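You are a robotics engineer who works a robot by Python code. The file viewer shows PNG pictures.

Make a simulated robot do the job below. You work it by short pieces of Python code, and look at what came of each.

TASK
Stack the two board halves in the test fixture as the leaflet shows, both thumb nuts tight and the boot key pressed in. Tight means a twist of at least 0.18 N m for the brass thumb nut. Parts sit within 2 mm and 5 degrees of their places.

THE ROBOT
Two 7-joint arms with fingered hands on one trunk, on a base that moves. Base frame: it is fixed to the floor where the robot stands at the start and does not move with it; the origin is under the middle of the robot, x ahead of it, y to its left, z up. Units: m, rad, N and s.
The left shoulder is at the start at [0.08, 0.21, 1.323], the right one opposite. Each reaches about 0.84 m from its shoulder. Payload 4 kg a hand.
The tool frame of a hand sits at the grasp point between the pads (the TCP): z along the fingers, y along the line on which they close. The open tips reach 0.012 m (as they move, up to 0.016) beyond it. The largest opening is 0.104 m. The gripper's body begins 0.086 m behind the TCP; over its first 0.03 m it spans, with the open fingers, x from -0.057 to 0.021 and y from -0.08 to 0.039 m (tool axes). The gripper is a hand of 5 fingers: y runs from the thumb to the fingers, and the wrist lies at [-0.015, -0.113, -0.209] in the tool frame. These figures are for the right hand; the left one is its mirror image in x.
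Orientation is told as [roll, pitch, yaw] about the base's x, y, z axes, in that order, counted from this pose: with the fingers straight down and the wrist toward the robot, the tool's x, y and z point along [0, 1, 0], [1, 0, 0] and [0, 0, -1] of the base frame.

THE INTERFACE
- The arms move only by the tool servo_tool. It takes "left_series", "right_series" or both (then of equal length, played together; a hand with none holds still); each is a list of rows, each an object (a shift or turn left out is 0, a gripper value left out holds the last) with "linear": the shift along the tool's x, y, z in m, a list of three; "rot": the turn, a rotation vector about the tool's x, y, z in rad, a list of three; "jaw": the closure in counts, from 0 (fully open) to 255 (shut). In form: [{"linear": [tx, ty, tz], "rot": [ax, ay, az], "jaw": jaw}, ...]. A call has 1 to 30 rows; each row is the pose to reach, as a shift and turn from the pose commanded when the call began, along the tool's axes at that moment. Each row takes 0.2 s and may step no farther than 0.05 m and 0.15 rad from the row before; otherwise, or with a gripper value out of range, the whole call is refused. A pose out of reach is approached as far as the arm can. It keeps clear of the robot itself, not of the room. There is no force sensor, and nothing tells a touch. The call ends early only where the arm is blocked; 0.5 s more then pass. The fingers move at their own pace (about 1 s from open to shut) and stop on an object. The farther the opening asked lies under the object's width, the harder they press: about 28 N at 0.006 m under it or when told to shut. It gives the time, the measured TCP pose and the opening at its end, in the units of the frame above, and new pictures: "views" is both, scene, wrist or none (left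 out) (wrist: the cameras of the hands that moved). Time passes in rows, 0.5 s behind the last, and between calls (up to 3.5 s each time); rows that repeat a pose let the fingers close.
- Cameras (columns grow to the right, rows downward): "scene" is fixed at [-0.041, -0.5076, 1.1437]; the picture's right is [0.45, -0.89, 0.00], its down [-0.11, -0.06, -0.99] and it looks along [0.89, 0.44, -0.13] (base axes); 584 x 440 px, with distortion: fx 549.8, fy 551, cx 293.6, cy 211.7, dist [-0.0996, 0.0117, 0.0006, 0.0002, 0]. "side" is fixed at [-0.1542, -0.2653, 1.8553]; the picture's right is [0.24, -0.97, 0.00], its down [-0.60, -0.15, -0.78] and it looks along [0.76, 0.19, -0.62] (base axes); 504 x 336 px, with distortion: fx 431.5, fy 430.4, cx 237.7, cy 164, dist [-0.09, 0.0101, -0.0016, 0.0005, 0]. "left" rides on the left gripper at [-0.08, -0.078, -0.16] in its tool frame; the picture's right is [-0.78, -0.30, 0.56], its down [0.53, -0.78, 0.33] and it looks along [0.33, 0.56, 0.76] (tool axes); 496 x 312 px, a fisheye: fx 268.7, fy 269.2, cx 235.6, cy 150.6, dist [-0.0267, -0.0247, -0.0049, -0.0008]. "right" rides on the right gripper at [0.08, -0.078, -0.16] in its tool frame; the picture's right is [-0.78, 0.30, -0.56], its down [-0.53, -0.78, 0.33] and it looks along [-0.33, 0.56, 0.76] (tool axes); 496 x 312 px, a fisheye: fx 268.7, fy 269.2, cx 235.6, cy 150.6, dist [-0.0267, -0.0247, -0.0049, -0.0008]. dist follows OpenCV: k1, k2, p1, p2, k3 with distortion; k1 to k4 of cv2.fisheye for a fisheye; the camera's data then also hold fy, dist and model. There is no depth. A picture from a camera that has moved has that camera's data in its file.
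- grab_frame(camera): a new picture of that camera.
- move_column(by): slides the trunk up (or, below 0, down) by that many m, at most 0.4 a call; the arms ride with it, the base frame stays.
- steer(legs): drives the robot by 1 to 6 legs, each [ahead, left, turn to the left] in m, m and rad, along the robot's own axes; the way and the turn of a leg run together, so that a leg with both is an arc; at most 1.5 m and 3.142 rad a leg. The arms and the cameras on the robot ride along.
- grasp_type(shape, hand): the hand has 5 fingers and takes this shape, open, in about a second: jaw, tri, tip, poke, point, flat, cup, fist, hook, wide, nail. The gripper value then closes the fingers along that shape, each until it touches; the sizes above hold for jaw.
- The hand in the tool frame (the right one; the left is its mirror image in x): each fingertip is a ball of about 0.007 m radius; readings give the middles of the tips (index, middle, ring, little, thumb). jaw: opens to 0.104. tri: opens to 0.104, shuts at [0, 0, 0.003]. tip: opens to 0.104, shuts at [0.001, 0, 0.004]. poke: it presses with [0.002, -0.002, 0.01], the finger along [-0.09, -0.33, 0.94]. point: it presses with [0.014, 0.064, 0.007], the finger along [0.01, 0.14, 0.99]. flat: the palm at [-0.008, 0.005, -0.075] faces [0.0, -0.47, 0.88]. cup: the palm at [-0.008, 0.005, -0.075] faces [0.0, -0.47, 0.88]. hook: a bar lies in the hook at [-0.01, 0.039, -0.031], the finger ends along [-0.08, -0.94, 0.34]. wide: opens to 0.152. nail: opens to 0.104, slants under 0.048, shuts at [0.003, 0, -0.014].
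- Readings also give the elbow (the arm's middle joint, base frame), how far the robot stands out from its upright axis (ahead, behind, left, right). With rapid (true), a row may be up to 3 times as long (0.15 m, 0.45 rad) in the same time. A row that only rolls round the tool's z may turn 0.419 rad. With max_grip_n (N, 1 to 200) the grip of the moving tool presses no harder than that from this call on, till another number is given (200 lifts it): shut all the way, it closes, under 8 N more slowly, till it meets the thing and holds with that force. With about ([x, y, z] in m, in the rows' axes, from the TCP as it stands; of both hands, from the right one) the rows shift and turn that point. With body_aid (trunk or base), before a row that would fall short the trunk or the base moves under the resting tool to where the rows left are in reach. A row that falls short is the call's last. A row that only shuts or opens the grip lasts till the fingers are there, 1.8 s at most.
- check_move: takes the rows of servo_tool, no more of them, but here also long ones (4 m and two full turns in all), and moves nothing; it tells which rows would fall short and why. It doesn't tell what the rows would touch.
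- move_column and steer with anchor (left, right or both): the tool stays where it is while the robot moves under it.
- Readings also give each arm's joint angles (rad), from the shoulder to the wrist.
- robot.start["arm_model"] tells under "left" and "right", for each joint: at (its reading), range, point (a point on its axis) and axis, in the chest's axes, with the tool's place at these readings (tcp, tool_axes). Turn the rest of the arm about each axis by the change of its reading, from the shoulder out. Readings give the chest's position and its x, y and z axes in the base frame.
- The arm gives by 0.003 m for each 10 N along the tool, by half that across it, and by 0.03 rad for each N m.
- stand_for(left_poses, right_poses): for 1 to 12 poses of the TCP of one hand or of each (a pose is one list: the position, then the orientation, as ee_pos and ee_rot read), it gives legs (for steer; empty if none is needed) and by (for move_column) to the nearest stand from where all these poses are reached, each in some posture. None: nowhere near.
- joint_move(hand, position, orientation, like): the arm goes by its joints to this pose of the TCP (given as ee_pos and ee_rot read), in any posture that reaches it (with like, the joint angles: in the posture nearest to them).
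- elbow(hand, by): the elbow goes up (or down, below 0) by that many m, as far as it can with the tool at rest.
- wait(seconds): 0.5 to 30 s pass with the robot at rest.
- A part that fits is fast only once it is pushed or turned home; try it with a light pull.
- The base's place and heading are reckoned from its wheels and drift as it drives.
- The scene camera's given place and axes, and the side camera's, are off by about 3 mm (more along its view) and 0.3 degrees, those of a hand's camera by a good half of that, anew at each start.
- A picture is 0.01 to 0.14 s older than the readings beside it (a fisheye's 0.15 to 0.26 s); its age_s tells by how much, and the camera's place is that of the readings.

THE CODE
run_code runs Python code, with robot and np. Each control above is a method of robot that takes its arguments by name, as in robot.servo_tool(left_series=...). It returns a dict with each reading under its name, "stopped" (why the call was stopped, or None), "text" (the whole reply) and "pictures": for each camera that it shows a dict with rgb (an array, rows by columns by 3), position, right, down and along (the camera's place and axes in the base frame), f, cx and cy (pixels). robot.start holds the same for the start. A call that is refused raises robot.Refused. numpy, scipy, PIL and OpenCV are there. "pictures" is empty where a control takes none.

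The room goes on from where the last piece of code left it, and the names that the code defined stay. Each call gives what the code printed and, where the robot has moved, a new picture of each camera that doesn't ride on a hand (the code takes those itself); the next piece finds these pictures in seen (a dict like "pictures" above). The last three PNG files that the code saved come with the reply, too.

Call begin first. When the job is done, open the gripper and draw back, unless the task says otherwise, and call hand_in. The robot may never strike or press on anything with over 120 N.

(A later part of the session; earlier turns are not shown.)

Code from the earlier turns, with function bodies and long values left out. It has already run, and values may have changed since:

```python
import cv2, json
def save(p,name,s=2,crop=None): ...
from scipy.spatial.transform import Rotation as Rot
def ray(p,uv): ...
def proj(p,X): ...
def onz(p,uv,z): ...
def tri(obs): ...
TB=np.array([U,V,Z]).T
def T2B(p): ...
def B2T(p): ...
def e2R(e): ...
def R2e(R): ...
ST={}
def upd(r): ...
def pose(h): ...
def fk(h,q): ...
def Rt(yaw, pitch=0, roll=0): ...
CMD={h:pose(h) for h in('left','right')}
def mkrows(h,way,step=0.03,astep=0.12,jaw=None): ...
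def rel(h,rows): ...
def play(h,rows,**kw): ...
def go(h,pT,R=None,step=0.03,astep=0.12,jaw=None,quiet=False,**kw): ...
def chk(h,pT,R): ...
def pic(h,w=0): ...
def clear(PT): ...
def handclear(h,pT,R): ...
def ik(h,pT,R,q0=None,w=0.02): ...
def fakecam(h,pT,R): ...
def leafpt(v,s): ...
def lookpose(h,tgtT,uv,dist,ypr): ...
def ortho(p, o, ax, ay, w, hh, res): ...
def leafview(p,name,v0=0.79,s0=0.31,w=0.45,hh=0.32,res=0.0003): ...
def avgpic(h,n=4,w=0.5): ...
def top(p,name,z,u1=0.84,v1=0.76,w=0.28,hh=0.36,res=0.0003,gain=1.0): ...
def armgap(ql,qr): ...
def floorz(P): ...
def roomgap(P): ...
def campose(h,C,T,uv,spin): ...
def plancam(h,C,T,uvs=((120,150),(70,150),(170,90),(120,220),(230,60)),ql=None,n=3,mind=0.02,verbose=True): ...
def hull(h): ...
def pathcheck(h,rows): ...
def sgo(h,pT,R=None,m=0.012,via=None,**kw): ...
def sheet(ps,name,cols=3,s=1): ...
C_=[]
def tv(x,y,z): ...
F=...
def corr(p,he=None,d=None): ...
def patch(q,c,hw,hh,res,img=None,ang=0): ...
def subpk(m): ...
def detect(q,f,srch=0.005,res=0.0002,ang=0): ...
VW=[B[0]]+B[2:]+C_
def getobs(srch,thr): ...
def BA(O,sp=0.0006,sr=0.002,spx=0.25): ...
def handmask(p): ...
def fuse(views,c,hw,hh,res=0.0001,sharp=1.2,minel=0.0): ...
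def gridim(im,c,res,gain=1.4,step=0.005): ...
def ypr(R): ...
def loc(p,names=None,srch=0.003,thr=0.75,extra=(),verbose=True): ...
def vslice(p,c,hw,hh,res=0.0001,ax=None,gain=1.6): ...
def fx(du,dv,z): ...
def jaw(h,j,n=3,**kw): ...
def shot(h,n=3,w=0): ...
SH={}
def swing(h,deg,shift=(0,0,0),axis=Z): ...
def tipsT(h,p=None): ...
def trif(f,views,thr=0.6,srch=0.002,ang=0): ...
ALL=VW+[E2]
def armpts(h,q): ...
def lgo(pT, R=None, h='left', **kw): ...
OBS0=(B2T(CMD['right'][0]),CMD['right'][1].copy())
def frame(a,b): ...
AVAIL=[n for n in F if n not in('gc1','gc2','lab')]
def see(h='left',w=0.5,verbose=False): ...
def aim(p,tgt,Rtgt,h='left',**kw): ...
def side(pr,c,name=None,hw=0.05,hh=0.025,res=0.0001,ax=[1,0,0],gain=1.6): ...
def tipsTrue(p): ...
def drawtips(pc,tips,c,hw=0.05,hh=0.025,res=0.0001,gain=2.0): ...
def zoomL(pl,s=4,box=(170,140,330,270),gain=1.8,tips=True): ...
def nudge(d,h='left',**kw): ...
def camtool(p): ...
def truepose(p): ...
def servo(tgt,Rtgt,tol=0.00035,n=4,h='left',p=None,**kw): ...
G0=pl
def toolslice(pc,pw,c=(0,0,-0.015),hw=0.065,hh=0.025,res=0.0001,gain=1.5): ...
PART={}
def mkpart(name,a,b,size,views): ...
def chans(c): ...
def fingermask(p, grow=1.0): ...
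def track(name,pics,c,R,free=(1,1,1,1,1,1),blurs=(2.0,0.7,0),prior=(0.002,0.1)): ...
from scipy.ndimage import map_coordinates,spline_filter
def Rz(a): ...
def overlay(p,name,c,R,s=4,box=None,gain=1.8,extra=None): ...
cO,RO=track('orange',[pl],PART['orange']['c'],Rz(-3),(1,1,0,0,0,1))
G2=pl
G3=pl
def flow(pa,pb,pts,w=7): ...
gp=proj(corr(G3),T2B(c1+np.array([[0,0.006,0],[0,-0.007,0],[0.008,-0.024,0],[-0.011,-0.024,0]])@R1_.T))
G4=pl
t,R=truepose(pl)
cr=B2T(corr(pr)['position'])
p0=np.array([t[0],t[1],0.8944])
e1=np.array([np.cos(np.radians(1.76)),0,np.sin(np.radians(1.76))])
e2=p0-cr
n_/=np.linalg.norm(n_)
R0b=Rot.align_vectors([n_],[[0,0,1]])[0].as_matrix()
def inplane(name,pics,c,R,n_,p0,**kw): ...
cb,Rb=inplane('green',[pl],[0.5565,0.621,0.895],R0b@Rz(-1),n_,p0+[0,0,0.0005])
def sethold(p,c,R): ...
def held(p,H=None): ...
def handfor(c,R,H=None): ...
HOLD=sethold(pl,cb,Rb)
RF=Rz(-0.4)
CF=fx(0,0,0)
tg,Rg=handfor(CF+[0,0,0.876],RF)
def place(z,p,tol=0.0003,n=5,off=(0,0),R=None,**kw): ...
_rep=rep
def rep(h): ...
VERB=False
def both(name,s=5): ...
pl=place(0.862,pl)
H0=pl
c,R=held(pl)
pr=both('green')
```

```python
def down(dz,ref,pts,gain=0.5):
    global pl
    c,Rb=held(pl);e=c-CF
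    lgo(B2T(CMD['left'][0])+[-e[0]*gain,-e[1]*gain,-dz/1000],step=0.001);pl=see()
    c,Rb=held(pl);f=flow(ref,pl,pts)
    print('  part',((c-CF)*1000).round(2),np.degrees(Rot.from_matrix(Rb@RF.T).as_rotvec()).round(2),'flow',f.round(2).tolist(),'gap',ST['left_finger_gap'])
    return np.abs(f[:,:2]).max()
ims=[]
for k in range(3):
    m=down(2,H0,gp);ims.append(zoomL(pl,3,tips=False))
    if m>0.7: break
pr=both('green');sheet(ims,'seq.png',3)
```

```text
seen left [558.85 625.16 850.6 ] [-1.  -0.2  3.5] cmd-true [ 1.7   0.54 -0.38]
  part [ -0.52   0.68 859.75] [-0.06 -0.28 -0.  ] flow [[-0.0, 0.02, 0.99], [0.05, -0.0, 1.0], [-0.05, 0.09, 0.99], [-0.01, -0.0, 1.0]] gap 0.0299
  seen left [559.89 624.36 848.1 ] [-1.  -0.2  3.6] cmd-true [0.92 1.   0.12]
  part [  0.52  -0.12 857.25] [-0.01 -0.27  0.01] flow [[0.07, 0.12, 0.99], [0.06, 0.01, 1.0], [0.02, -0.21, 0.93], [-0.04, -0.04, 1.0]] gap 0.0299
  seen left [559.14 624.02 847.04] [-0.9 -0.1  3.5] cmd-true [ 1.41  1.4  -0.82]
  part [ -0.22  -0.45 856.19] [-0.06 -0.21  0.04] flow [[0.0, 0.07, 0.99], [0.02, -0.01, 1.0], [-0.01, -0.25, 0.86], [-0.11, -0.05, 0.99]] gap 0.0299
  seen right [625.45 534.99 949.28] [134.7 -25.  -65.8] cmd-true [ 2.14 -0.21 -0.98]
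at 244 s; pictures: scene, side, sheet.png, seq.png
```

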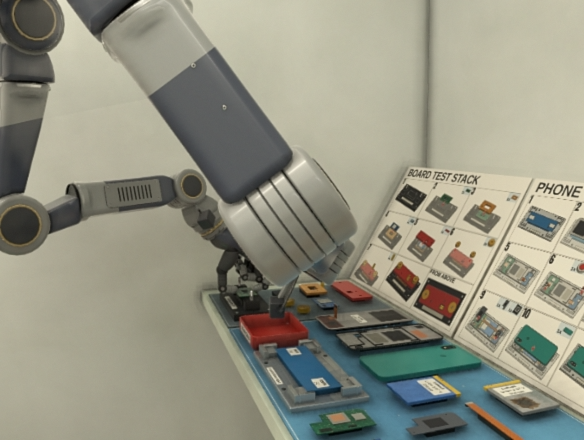

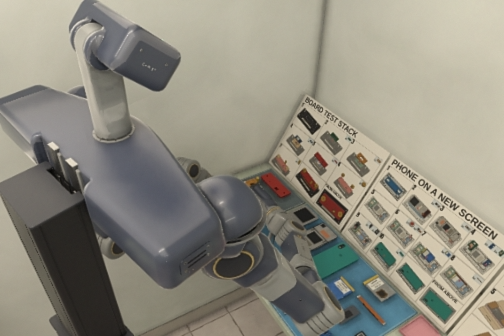

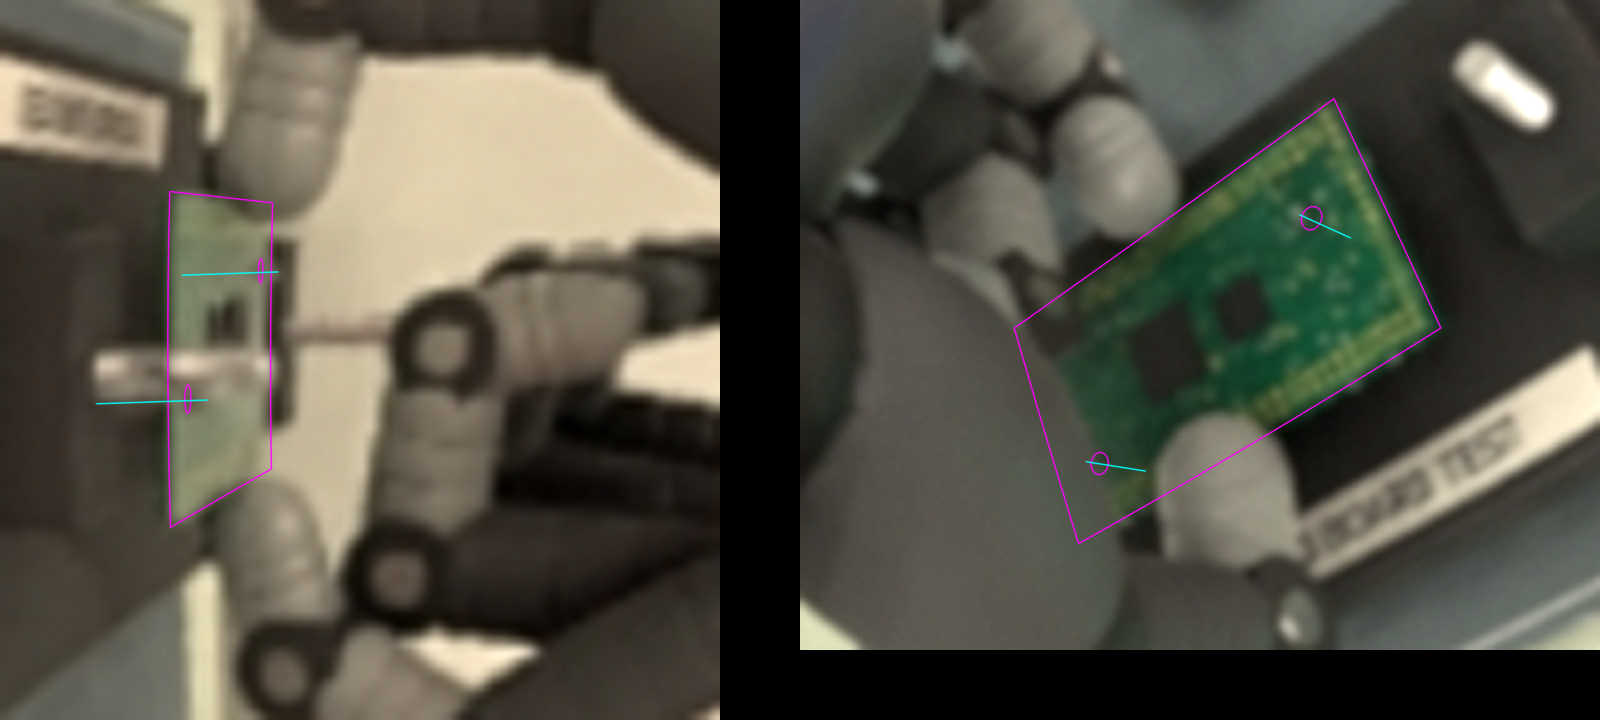

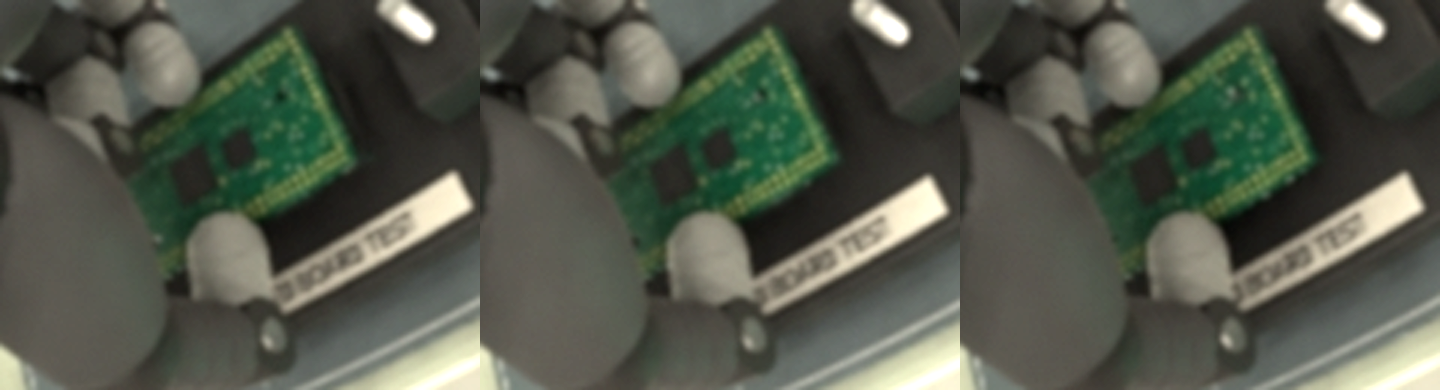

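```python
ims=[]
for k in range(5):
    z=held(pl)[0][2]
    if z<0.8472: break
    m=down(min(2.2,(z-0.8465)*1000),H0,gp[[0,1,3]],0.3);ims.append(zoomL(pl,3,tips=False))
    if m>1.0: break
pr=both('green');sheet(ims,'seq.png',3)
```

```text
seen left [558.94 624.53 844.14] [-1.  -0.2  3.5] cmd-true [ 1.67  1.03 -0.12]
  part [ -0.43   0.06 853.3 ] [-0.1  -0.28 -0.01] flow [[0.0, -0.07, 0.99], [0.03, -0.26, 0.99], [-0.34, -0.37, 0.96]] gap 0.0299
  seen left [559.25 624.78 841.13] [-1.  -0.3  3.5] cmd-true [1.49 0.76 0.69]
  part [ -0.13   0.32 850.29] [-0.12 -0.37 -0.01] flow [[-0.01, 0.01, 0.99], [0.05, -0.16, 0.99], [-0.18, -0.25, 0.97]] gap 0.0298
  seen left [559.64 624.66 839.59] [-0.9 -0.1  3.6] cmd-true [1.14 0.78 0.03]
  part [  0.28   0.18 848.75] [-0.01 -0.24  0.03] flow [[-0.04, -0.04, 0.99], [0.03, -0.27, 0.99], [-0.24, -0.31, 0.97]] gap 0.03
  seen left [559.54 624.22 838.15] [-1.  -0.1  3.4] cmd-true [ 1.16  1.17 -0.73]
  part [  0.18  -0.24 847.31] [-0.12 -0.22 -0.01] flow [[-0.03, 0.0, 0.99], [0.04, -0.24, 0.99], [-0.28, -0.33, 0.97]] gap 0.0297
  seen left [559.4  624.58 837.42] [-1.  -0.2  3.6] cmd-true [ 1.24  0.88 -0.81]
  part [  0.03   0.1  846.57] [ 0.   -0.31  0.01] flow [[-0.23, -0.06, 0.99], [0.09, -0.2, 0.99], [0.13, -0.26, 0.99]] gap 0.03
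  seen right [625.5  535.07 949.22] [134.7 -25.  -65.8] cmd-true [ 2.09 -0.29 -0.92]
at 251 s; pictures: scene, side, sheet.png, seq.png
```

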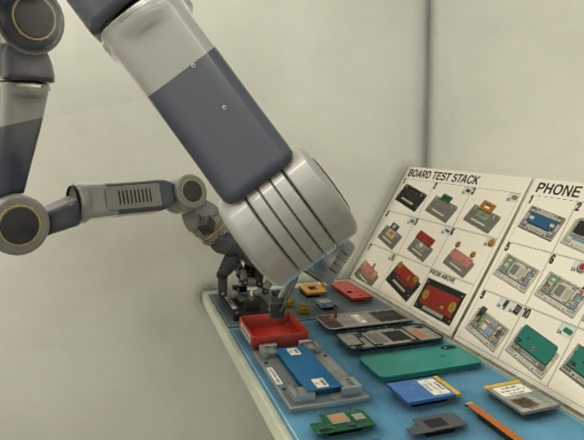

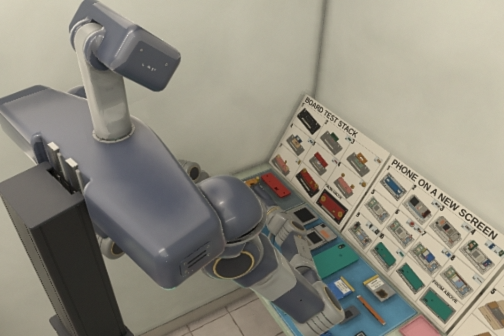

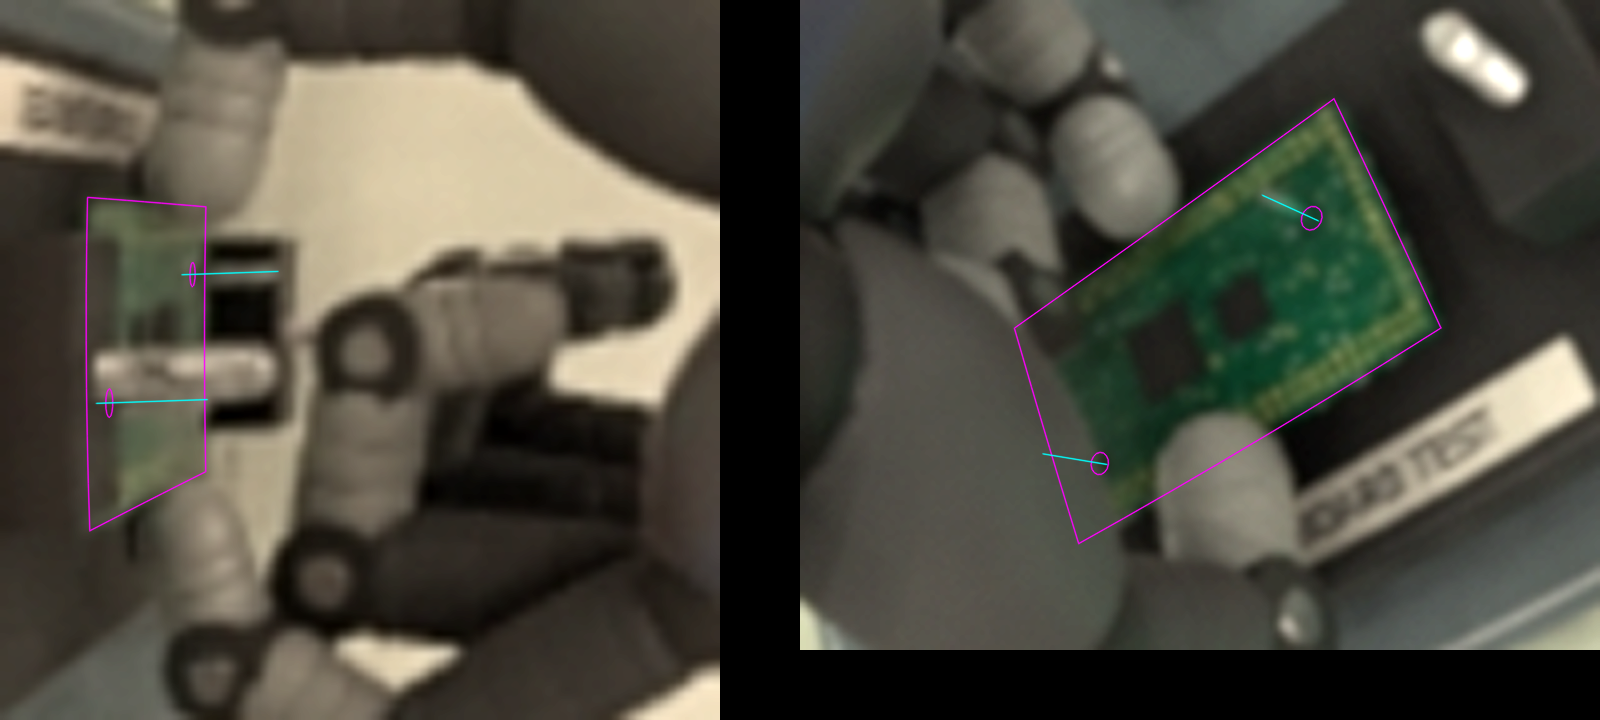

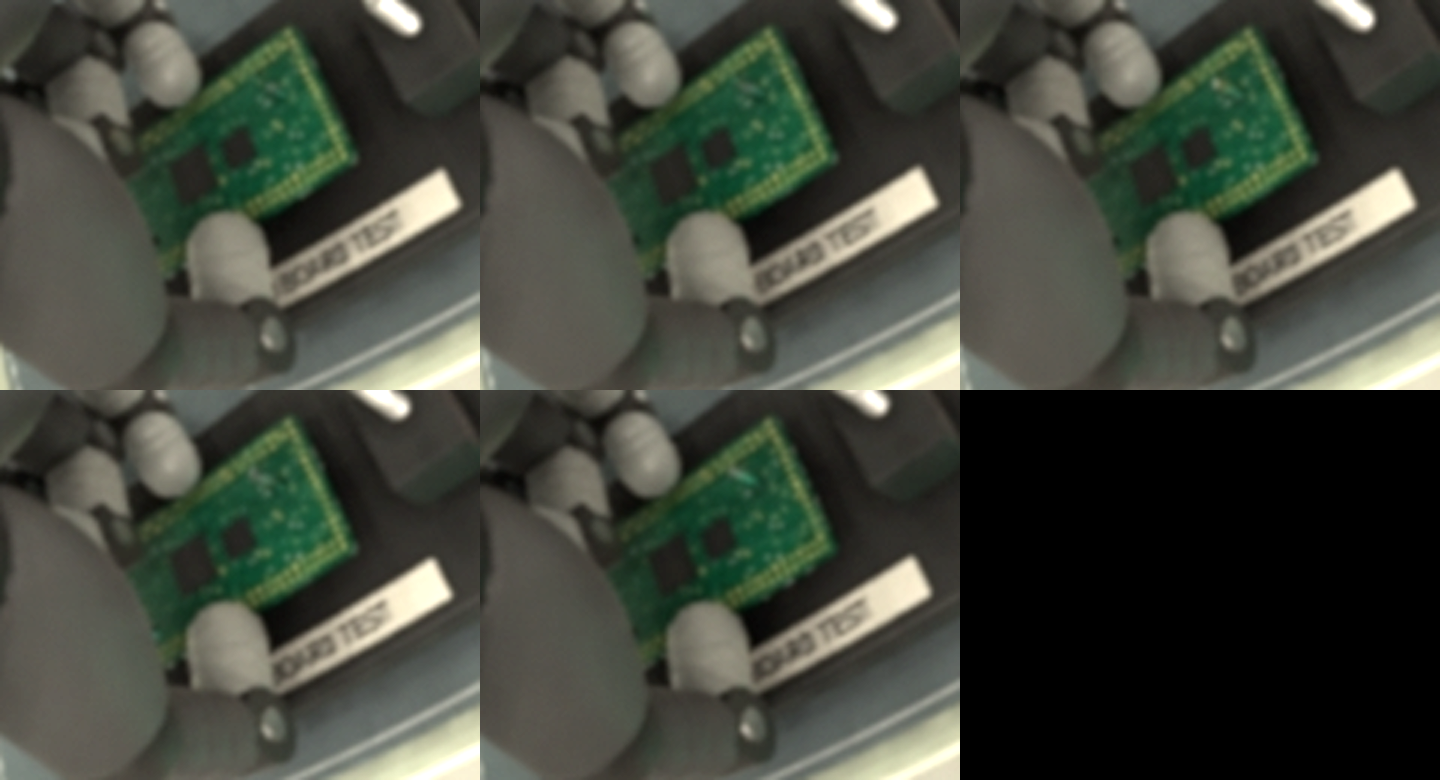

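```python
jaw('left',150,n=3)
nudge([0,0,45],step=0.006)
pl=see();pr=see('right',0)
cS,RS=track('green',[pl],CF+[0,0,0.846],RF,(1,1,0,0,0,1),blurs=(1,0))
track('green',[pl],CF+[0,0,0.846],RF,(0,0,1,0,0,0),blurs=(0,))
sheet([overlay(pr,'green',cS,RS,s=8,box=[90,55,180,145],gain=1.6),overlay(pl,'green',cS,RS,s=5)],'sheet.png',2)
```

```text
left jaw 150 gap 0.0432 [[-0.0007, 0.0289, -0.0135], [0.0097, -0.0042, -0.0478], [0.0254, -0.0067, -0.056], [0.0372, -0.0067, -0.0629], [-0.0018, -0.0306, -0.0158]]
  seen left [559.15 625.   882.03] [-0.9 -0.1  3.5] cmd-true [ 1.49  0.45 -0.42]
  seen right [625.43 534.73 949.4 ] [134.7 -25.  -65.8] cmd-true [ 2.15  0.04 -1.1 ]
  green [557.64 621.13 846.  ] ypr [-0.46  0.    0.  ] rms 1.05
  green [557.55 620.9  846.34] ypr [-0.4  0.   0. ] rms 1.05
at 255 s; pictures: scene, side, sheet.png
```

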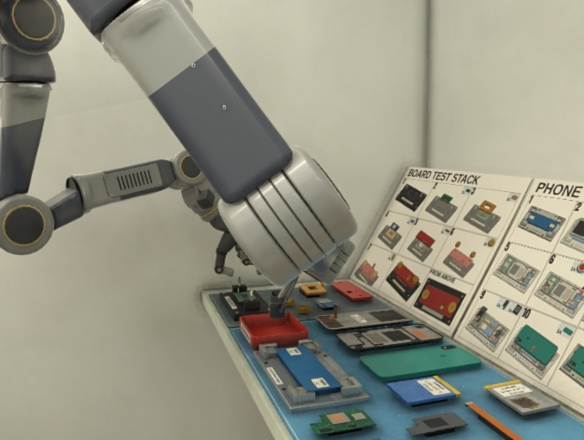

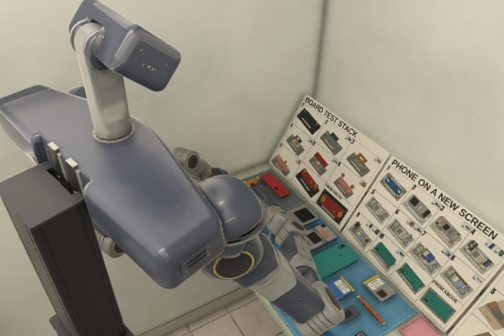

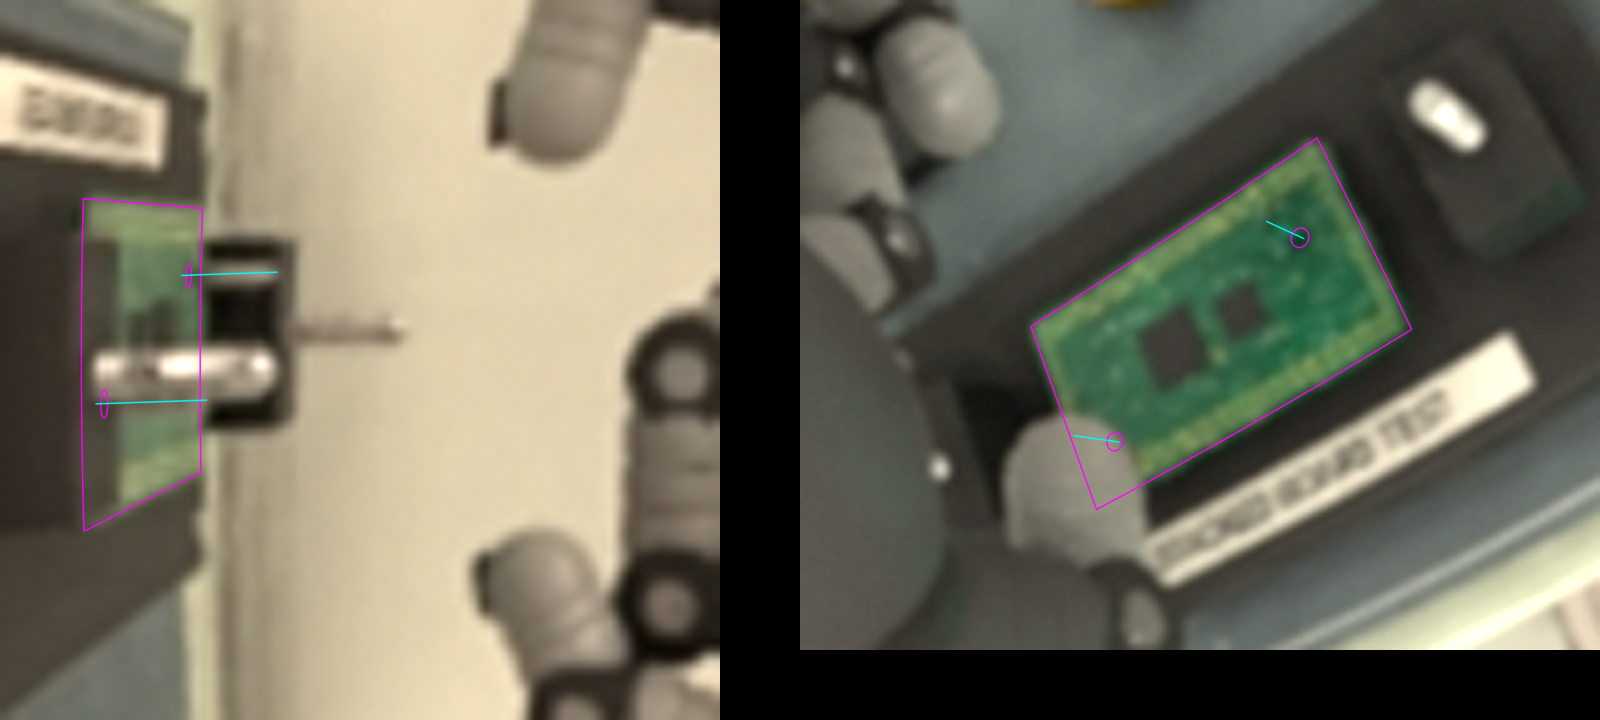

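```python
def gpatch(q,c,ax,ay,n,res,img):
    g=np.arange(-n,n+1)*res;G=c+g[None,:,None]*ax+g[:,None,None]*ay
    uv=proj(q,T2B(G.reshape(-1,3))).reshape(2*n+1,2*n+1,2).astype(np.float32)
    return cv2.remap(img,uv[...,0],uv[...,1],cv2.INTER_CUBIC,borderMode=cv2.BORDER_REPLICATE),uv
def gray(p):
    if 'g' not in p:
        g=p['rgbf'].mean(2).astype(np.float32);p['g']=cv2.GaussianBlur(g,(0,0),0.6) if p['h']=='right' else g;p['hm']=handmask(p)
    return p['g']
_detect=detect
def detect(q,f,srch=0.005,res=0.0002,ang=0):
    if f[1]!='t': return _detect(q,f,srch,res,ang)
    c,_,T,ax,ay=f;res=0.0005;uv=proj(q,T2B(c))
    if not(12<uv[0]<483 and 12<uv[1]<299): return None
    d=T2B(c)-q['position']
    if abs(B2T(d)@np.cross(ax,ay))/np.linalg.norm(d)<0.3: return None
    n=T.shape[0]//2;ns=int(srch/res)+1;g=gray(q);im,uvs=gpatch(q,c,ax,ay,n+ns,res,g)
    if cv2.remap(q['hm'],uvs[ns:-ns,ns:-ns,0],uvs[ns:-ns,ns:-ns,1],cv2.INTER_NEAREST).min()<0.5: return None
    x,y,sc=subpk(cv2.matchTemplate(im,T,cv2.TM_CCOEFF_NORMED))
    X=c+((x-ns)*ax+(y-ns)*ay)*res
    return proj(q,T2B(X)),(sc if sc>0.88 else 0),X
for p in ALL: gray(p)
def addfeats(tag,ref,c,ax,ay,half,nmax,keep=lambda X:True,views=None):
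    gray(ref);q=corr(ref);ax=np.array(ax,float);ay=np.array(ay,float);n=int(half/0.0005);c=np.array(c,float)
    im,uv=gpatch(q,c,ax,ay,n,0.0005,ref['g']);mk=cv2.remap(ref['hm'],uv[...,0],uv[...,1],cv2.INTER_NEAREST)
    mk=cv2.erode(np.uint8(mk>0.5),np.ones((31,31)))
    pts=cv2.goodFeaturesToTrack(im,nmax*3,0.02,30,mask=mk,blockSize=11).reshape(-1,2);k=0
    for x,y in pts:
        X=c+((x-n)*ax+(y-n)*ay)*0.0005
        if not keep(X): continue
        f=[X,'t',gpatch(q,X,ax,ay,12,0.0005,ref['g'])[0],ax,ay]
        X2,no,e=trif(f,views or ALL,thr=0.88,srch=0.004)
        if X2 is None or no<5 or e>0.14: continue
        f=[X2,'t',gpatch(q,X2,ax,ay,12,0.0005,ref['g'])[0],ax,ay]
        X3,no,e=trif(f,views or ALL,thr=0.88,srch=0.0015)
        if X3 is None or no<5 or e>0.12: continue
        f[0]=X3;F['%s%d'%(tag,k)]=f;print(tag,k,X3,no,round(e,2));k+=1
        if k>=nmax: break
ALL=ALL+[G0,G2,G4,H0,SH['tri'][1]]
for p in ALL: gray(p)
addfeats('lf',C_[2],leafpt(0.60,0.07),[0,-1,0],[-0.49,0,-0.872],0.14,12,lambda X:X[2]>0.84)
addfeats('ph',C_[1],[0.73,0.465,0.834],[0,-1,0],[-1,0,0],0.08,6,lambda X:X[1]<0.50)
addfeats('lb',C_[4],[0.529,0.62,0.8373],[0,-1,0],[-1,0,0],0.05,4,lambda X:abs(X[0]-0.529)<0.006 and abs(X[1]-0.62)<0.043)
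addfeats('mt',C_[5],[0.66,0.62,0.823],[0,-1,0],[-1,0,0],0.17,8,lambda X:(abs(X[1]-0.63)>0.09 or X[0]<0.513 or X[0]>0.812) and X[1]>0.51 and X[0]<0.825 and X[0]>0.5)
```

```text
lf 0 [0.8623 0.6217 0.8559] 12 0.04
lf 1 [0.8523 0.5167 0.8396] 8 0.09
lf 2 [0.86   0.5389 0.8529] 8 0.03
lf 3 [0.865  0.5971 0.8608] 10 0.04
lf 4 [0.901 0.604 0.923] 5 0.08
lf 5 [0.9121 0.6657 0.9415] 6 0.07
lf 6 [0.895  0.6604 0.9119] 8 0.05
lf 7 [0.8842 0.6379 0.893 ] 10 0.08
lf 8 [0.8854 0.6546 0.895 ] 9 0.05
lf 9 [0.9168 0.6968 0.9495] 9 0.11
lf 10 [0.9002 0.6775 0.9214] 8 0.07
lf 11 [0.8811 0.6076 0.8888] 7 0.04
ph 0 [0.6835 0.4961 0.8341] 10 0.09
ph 1 [0.6831 0.4341 0.8339] 5 0.07
ph 2 [0.6611 0.4962 0.8345] 11 0.08
ph 3 [0.8081 0.4896 0.834 ] 7 0.09
ph 4 [0.7327 0.4848 0.8337] 7 0.09
ph 5 [0.7237 0.4686 0.8338] 7 0.1
lb 0 [0.5312 0.5806 0.8374] 15 0.07
lb 1 [0.5317 0.6618 0.837 ] 9 0.05
lb 2 [0.5285 0.6347 0.8373] 14 0.11
at 255 s; pictures: none, as the robot has not moved
```

```python
AVAIL+=[n for n in F if F[n][1]=='t']
sgo('right',OBS0[0]+[0.06,-0.13,0.01],OBS0[1],m=-0.005)
lgo([0.60,0.64,0.92],Rt(0));upd(robot.grasp_type(shape='tip',hand='left'));jaw('left',118)
lgo([0.725,0.70,0.90],Rt(0));K1=see(verbose=True)
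lgo([0.715,0.668,0.875],Rt(-4));pl=see();K2=pl
cO,RO=track('orange',[K1],cO,RO,(1,1,0,0,0,1),blurs=(1,0))
ims=[]
for z in(0.823,0.844,0.847,0.850):
    for p in(K1,C_[3],VW[7]):
        c=[0.745,0.69,z];ims.append(gridim(patch(corr(p),c,0.018,0.018,0.0001),c,0.0001,1.6))
sheet([ims[i] for i in(0,3,6,9,1,4,7,10,2,5,8,11)],'sheet.png',4);save(K1,'left.png',2)
```

```text
left jaw 118 gap 0.0557 [[-0.0004, 0.0351, 0.0034], [0.0097, -0.0042, -0.0478], [0.0253, -0.0061, -0.0552], [0.0364, -0.0078, -0.0616], [0.0007, -0.0358, 0.0029]]
loc left [ 0.14 -1.14 -0.25] [-0.02  0.02 -0.04] {'s2': 0.06, 'nA': 0.21, 'nB': 0.1, 'bs': 0.09, 'ch1': 0.15, 'ch2': 0.18, 'ch3': 0.06, 'cw': 0.08, 'bh1': 0.29, 'bh2': 0.2, 'ch4': 0.25, 'lf0': 0.05, 'lf1': 0.23, 'lf2': 0.09, 'lf3': 0.05, 'lf6': 0.04, 'lf7': 0.04, 'lf8': 0.14, 'lf9': 0.12, 'lf10': 0.19, 'lf11': 0.09, 'ph0': 0.13, 'ph3': 0.1, 'ph4': 0.03, 'ph5': 0.03}
  seen left [723.7  698.99 900.57] [ 0.  -0.2  0.2] cmd-true [ 1.3   1.01 -0.57]
  seen left [713.75 668.18 875.32] [-3.7  0.1  0.1] cmd-true [ 1.25 -0.18 -0.32]
  orange [715.66 674.32 836.92] ypr [-3.74  0.    0.  ] rms 0.91
at 265 s; pictures: scene, side, sheet.png, left.png
```

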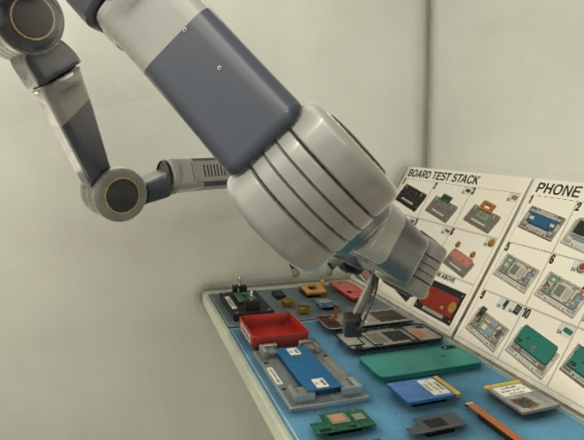

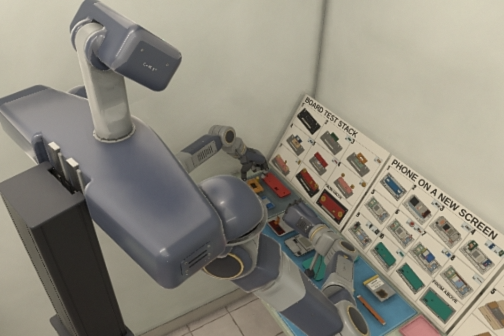

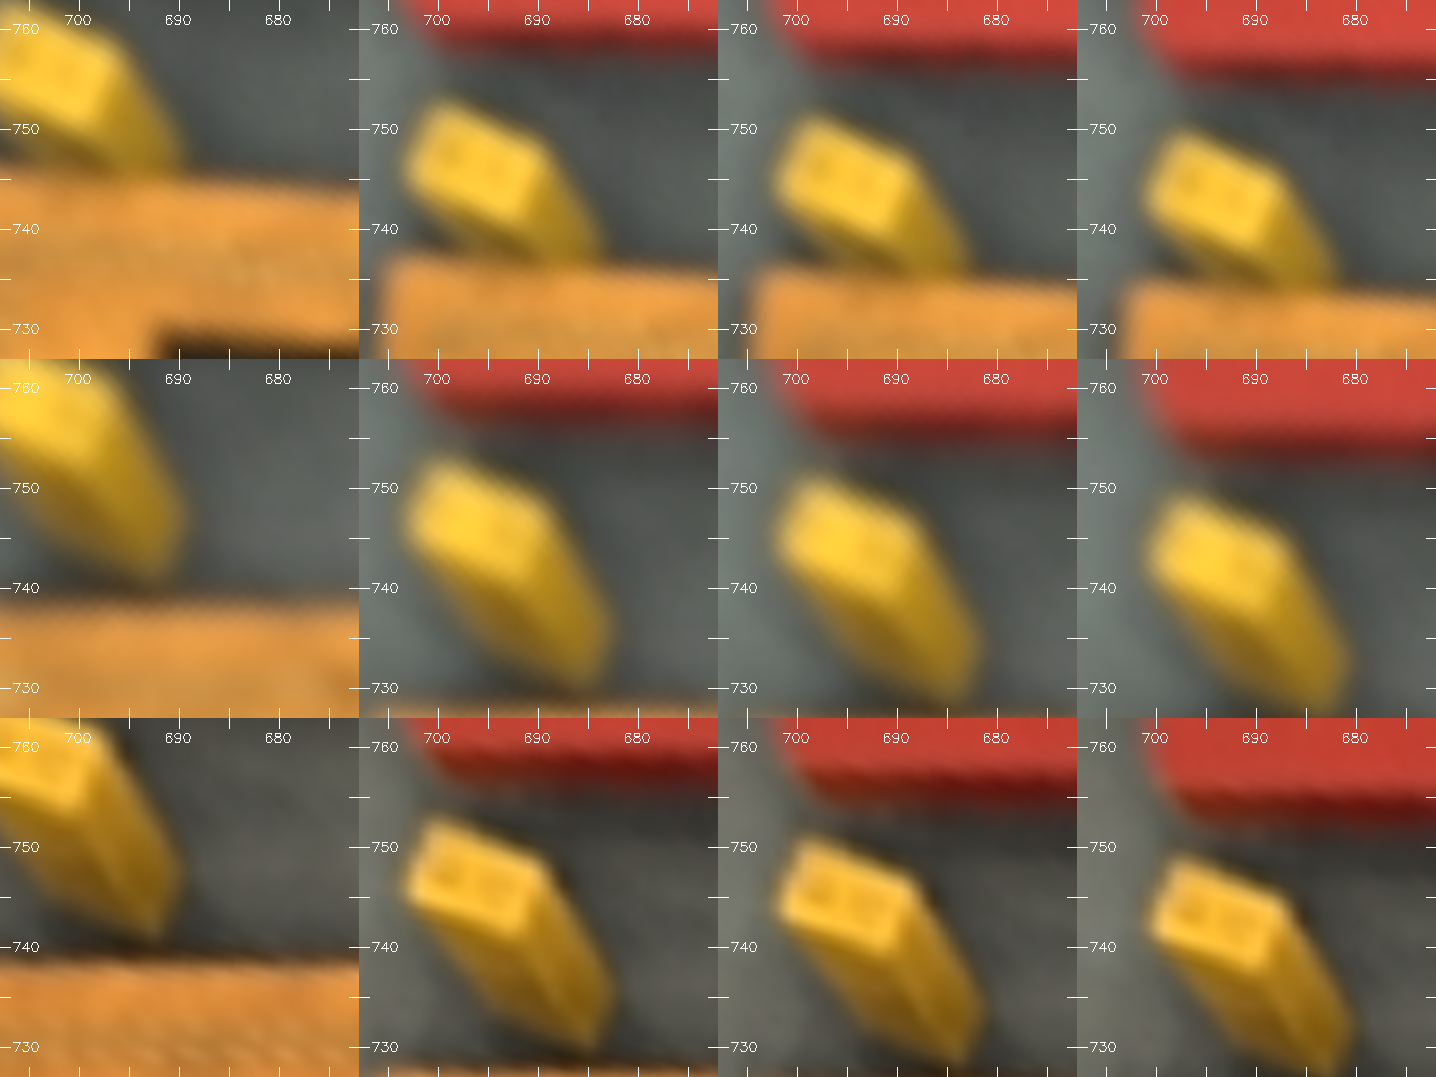

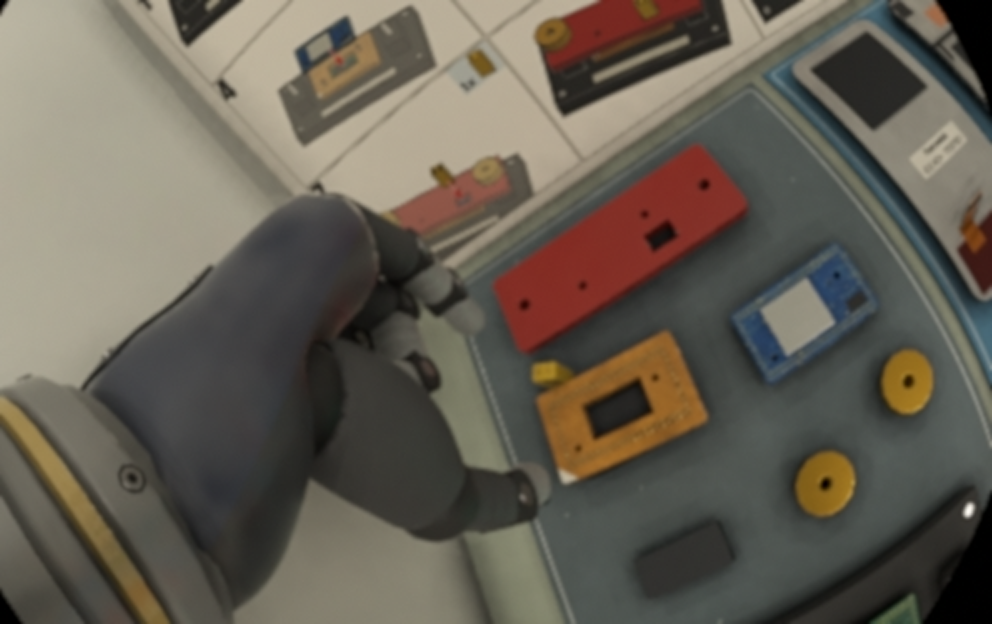

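```python
nudge([0,0,20])
upd(robot.grasp_type(shape='tri',hand='left'));jaw('left',127)
pl=see()
yawO=Rot.from_matrix(RO).as_euler('xyz',degrees=True)[2];Rg=Rt(yawO,-1.2)
tg=cO+RO@np.array([-0.0002,-0.0045,0]);tg[2]=0.857
pl=servo(tg,Rg,p=pl,tol=0.0007,n=2,step=0.008);print(tipsTrue(pl)[[0,1,4]],ST['left_finger_gap'])
tg[2]=0.8373
aim(pl,tg,truepose(pl)[1],step=0.003);pl=see();print(tipsTrue(pl)[[0,1,4]])
c,R=track('orange',[pl],cO,RO,(1,1,0,0,0,1),blurs=(0,));O0=pl
sheet([overlay(pl,'orange',c,R,s=5,gain=1.5),zoomL(pl,5,(170,110,330,240),gain=1.5)],'sheet.png',2)
```

```text
left jaw 127 gap 0.0511 [[-0.0079, 0.033, 0.0033], [0.009, 0.0329, 0.004], [0.0252, -0.0065, -0.0553], [0.0375, -0.0073, -0.0616], [0.0002, -0.0331, 0.0028]]
  seen left [713.66 668.05 895.34] [-3.7  0.1  0. ] cmd-true [ 1.34 -0.05 -0.34]
  seen left [714.64 669.58 856.76] [-3.7 -1.2  0.2] cmd-true [ 1.87  0.2  -0.09]
[[0.7471 0.6596 0.8541]
 [0.7481 0.6765 0.8535]
 [0.6807 0.6719 0.8533]] 0.0515
  seen left [715.51 669.73 837.9 ] [-3.7 -1.2  0.2] cmd-true [ 1.52  0.31 -0.69]
[[0.748  0.6597 0.8353]
 [0.749  0.6766 0.8346]
 [0.6816 0.672  0.8345]]
  orange [715.39 674.27 836.92] ypr [-3.26  0.    0.  ] rms 1.75
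at 273 s; pictures: scene, side, sheet.png
```

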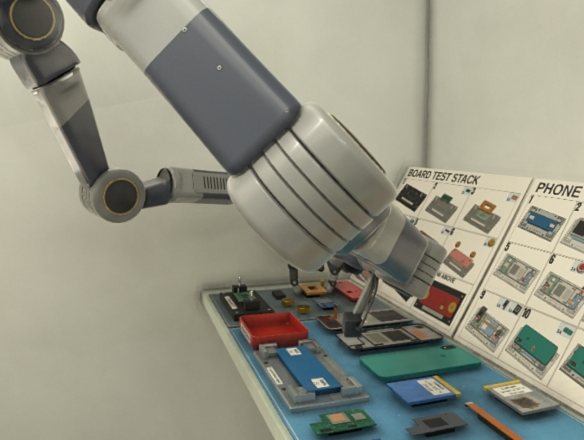

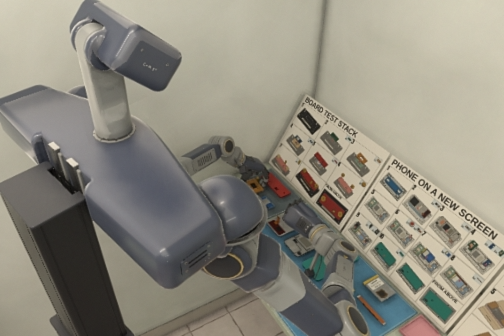

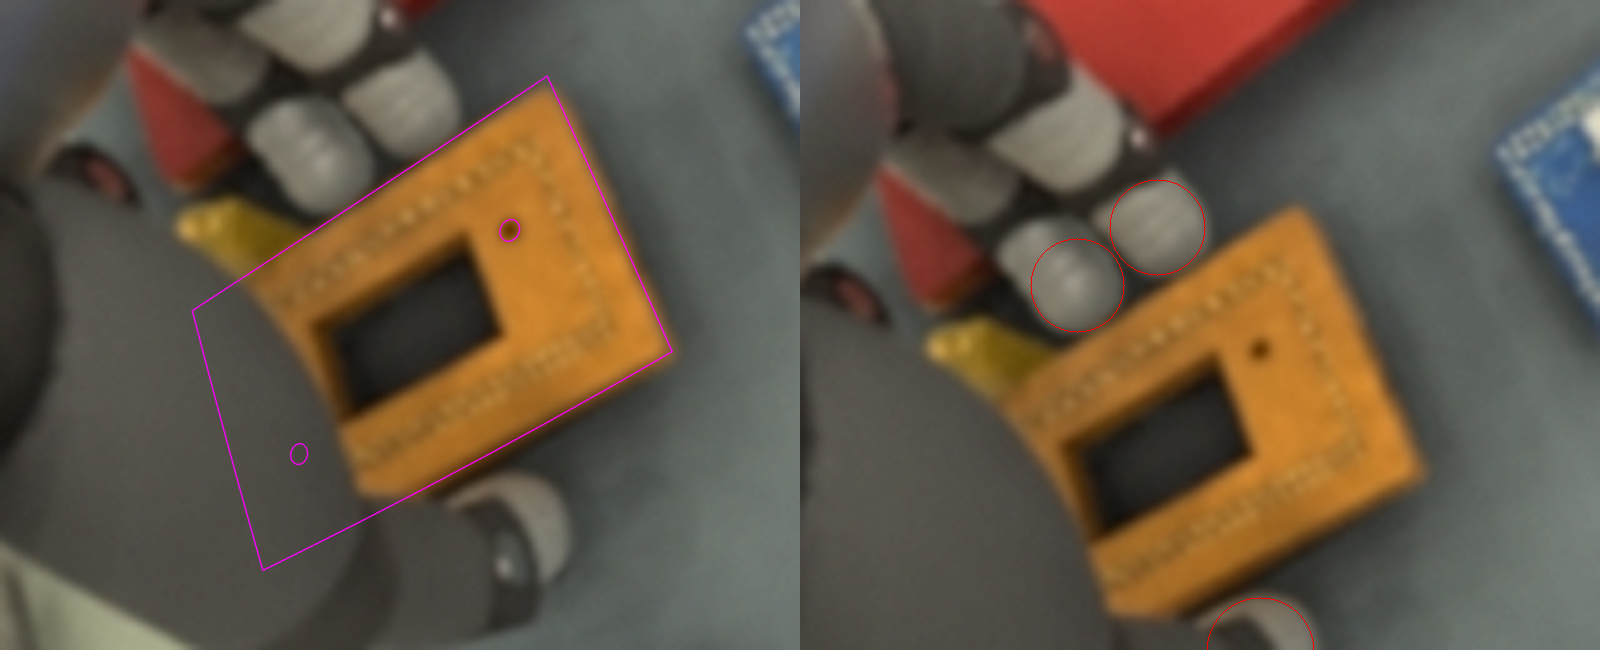

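```python
def retemplate(name,p,c,R):
    pt=dict(PART[name]);q=corr(p);uv=proj(q,T2B(c+pt['P']@R.T))
    im=np.array([map_coordinates(p['rgbf'][...,k],[uv[:,1],uv[:,0]],order=3,mode='nearest') for k in range(3)]).T.reshape(pt['im'].shape)
    pt['im']=im/im.mean()*100;PART[name+'H']=pt
nudge([-0.5,0,-1.4]);pl=see();print(tipsTrue(pl)[[0,1,4]]);O0=pl
retemplate('orange',pl,cO,RO)
jaw('left',255,n=1,max_grip_n=4)
pl=see();O1=pl;print(ST['left_finger_gap'],tipsTrue(pl)[[0,1,4]])
pl['mask']=fingermask(pl,1.15)*fingermask(O0,1.15)
c1,R1_=track('orangeH',[pl],cO,RO,(1,1,0,0,0,1),blurs=(1.5,0));track('orangeH',[pl],c1,R1_,blurs=(0,))
sheet([overlay(pl,'orange',c1,R1_,s=5,gain=1.5),zoomL(pl,5,(170,130,330,260),gain=1.5)],'sheet.png',2)
```

```text
seen left [715.41 669.5  836.82] [-3.7 -1.3  0.2] cmd-true [ 1.12  0.54 -1.01]
[[0.7479 0.6595 0.8343]
 [0.7489 0.6764 0.8336]
 [0.6815 0.6718 0.8333]]
left jaw 255 gap 0.0415 [[-0.0086, 0.0269, 0.0047], [0.0077, 0.0269, 0.0039], [0.025, -0.0069, -0.0574], [0.036, -0.0075, -0.0632], [0.0, -0.0286, 0.0029]]
  seen left [715.34 669.29 836.22] [-3.7 -1.2  0.2] cmd-true [ 1.19  0.75 -0.41]
0.0394 [[0.7409 0.6586 0.8327]
 [0.7428 0.6753 0.8329]
 [0.6869 0.6711 0.8327]]
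  orangeH [714.59 674.68 836.92] ypr [-5.23  0.    0.  ] rms 0.82
  orangeH [715.  674.8 836. ] ypr [-5.5  -0.1  -0.95] rms 0.78
at 276 s; pictures: scene, side, sheet.png
```

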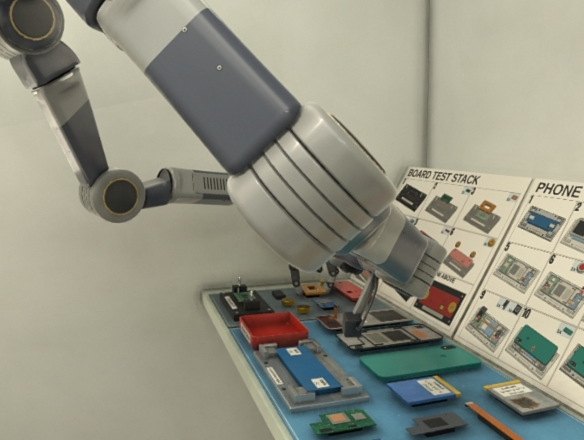

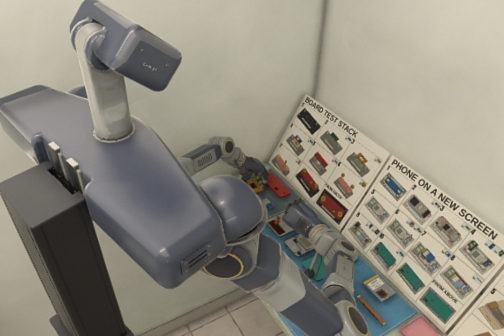

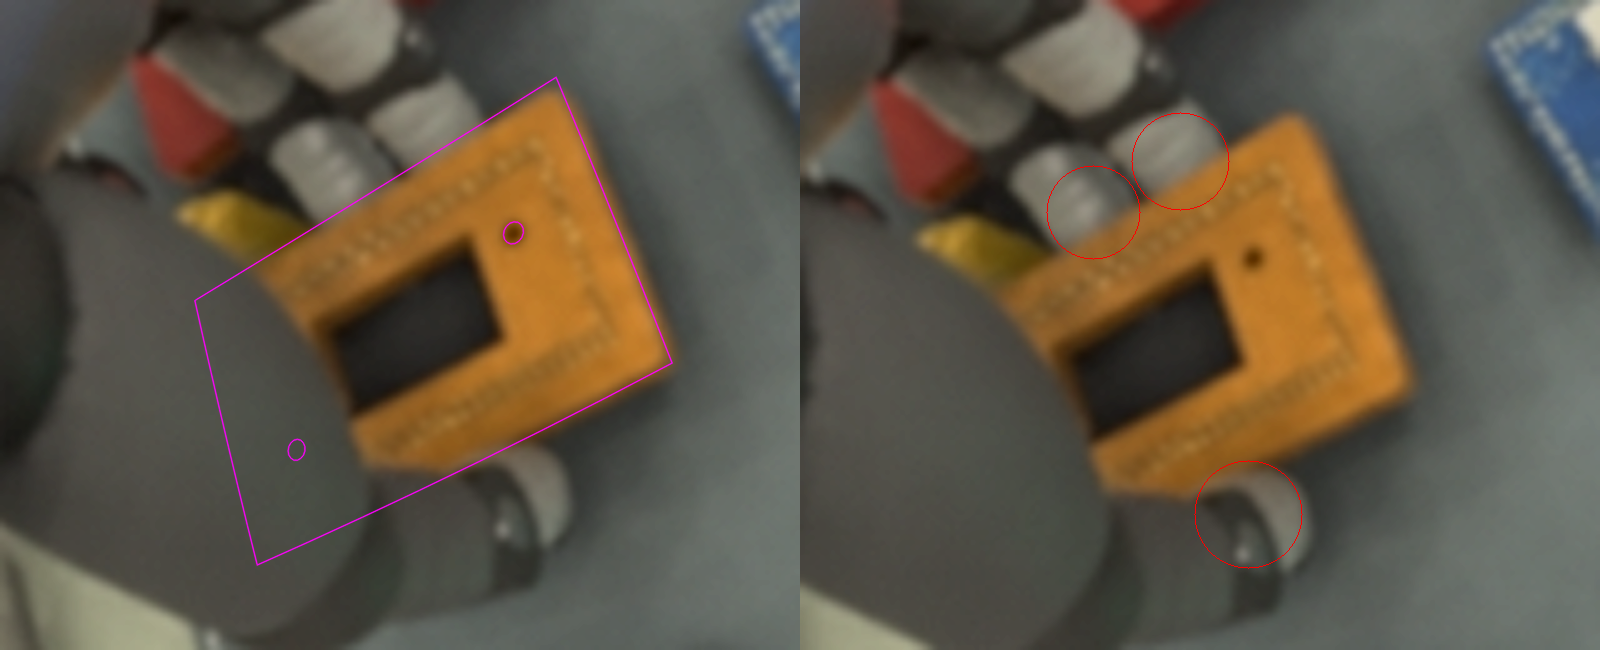

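```python
op=proj(corr(O1),T2B(c1+np.array([[0.0049,-0.021,0],[0.008,-0.0145,0],[-0.008,-0.0145,0],[-0.018,-0.03,0],[0.018,-0.03,0]])@R1_.T))
nudge([-1.5,0,1],step=0.002,hold=0);nudge([-0.5,0,3],step=0.002);pl=see();print(flow(O1,pl,op).round(2).tolist(),ST['left_finger_gap'])
pl=see(w=3);print(flow(O1,pl,op).round(2).tolist(),ST['left_finger_gap'],ST['left_fingertips'])
pl['mask']=O1['mask'];HOLD=sethold(O1,c1,R1_);c,R=held(pl);print(c);track('orangeH',[pl],c,R,blurs=(1,0))
sheet([zoomL(O1,5,(170,130,330,260),gain=1.5),zoomL(pl,5,(170,130,330,260),gain=1.5)],'sheet.png',2)
```

```text
seen left [713.21 669.2  839.78] [-3.7 -1.2  0.2] cmd-true [1.32 0.84 0.02]
[[0.38, -0.22, 0.99], [0.33, -0.15, 1.0], [0.21, -0.35, 1.0], [0.62, -0.27, 0.98], [0.62, -0.22, 1.0]] 0.0396
  seen left [713.18 669.23 839.75] [-3.7 -1.2  0.2] cmd-true [1.35 0.81 0.05]
[[0.36, -0.3, 0.99], [0.31, -0.14, 1.0], [0.22, -0.32, 1.0], [0.57, -0.27, 0.98], [0.65, -0.29, 1.0]] 0.0396 [[-0.009, 0.0261, 0.004], [0.0077, 0.0269, 0.0039], [0.025, -0.0058, -0.062], [0.037, -0.0072, -0.0677], [0.0, -0.0286, 0.0029]]
[0.7124 0.6746 0.8405]
  orangeH [712.86 674.46 839.64] ypr [-5.33  0.31 -0.27] rms 0.87
at 281 s; pictures: scene, side, sheet.png
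```

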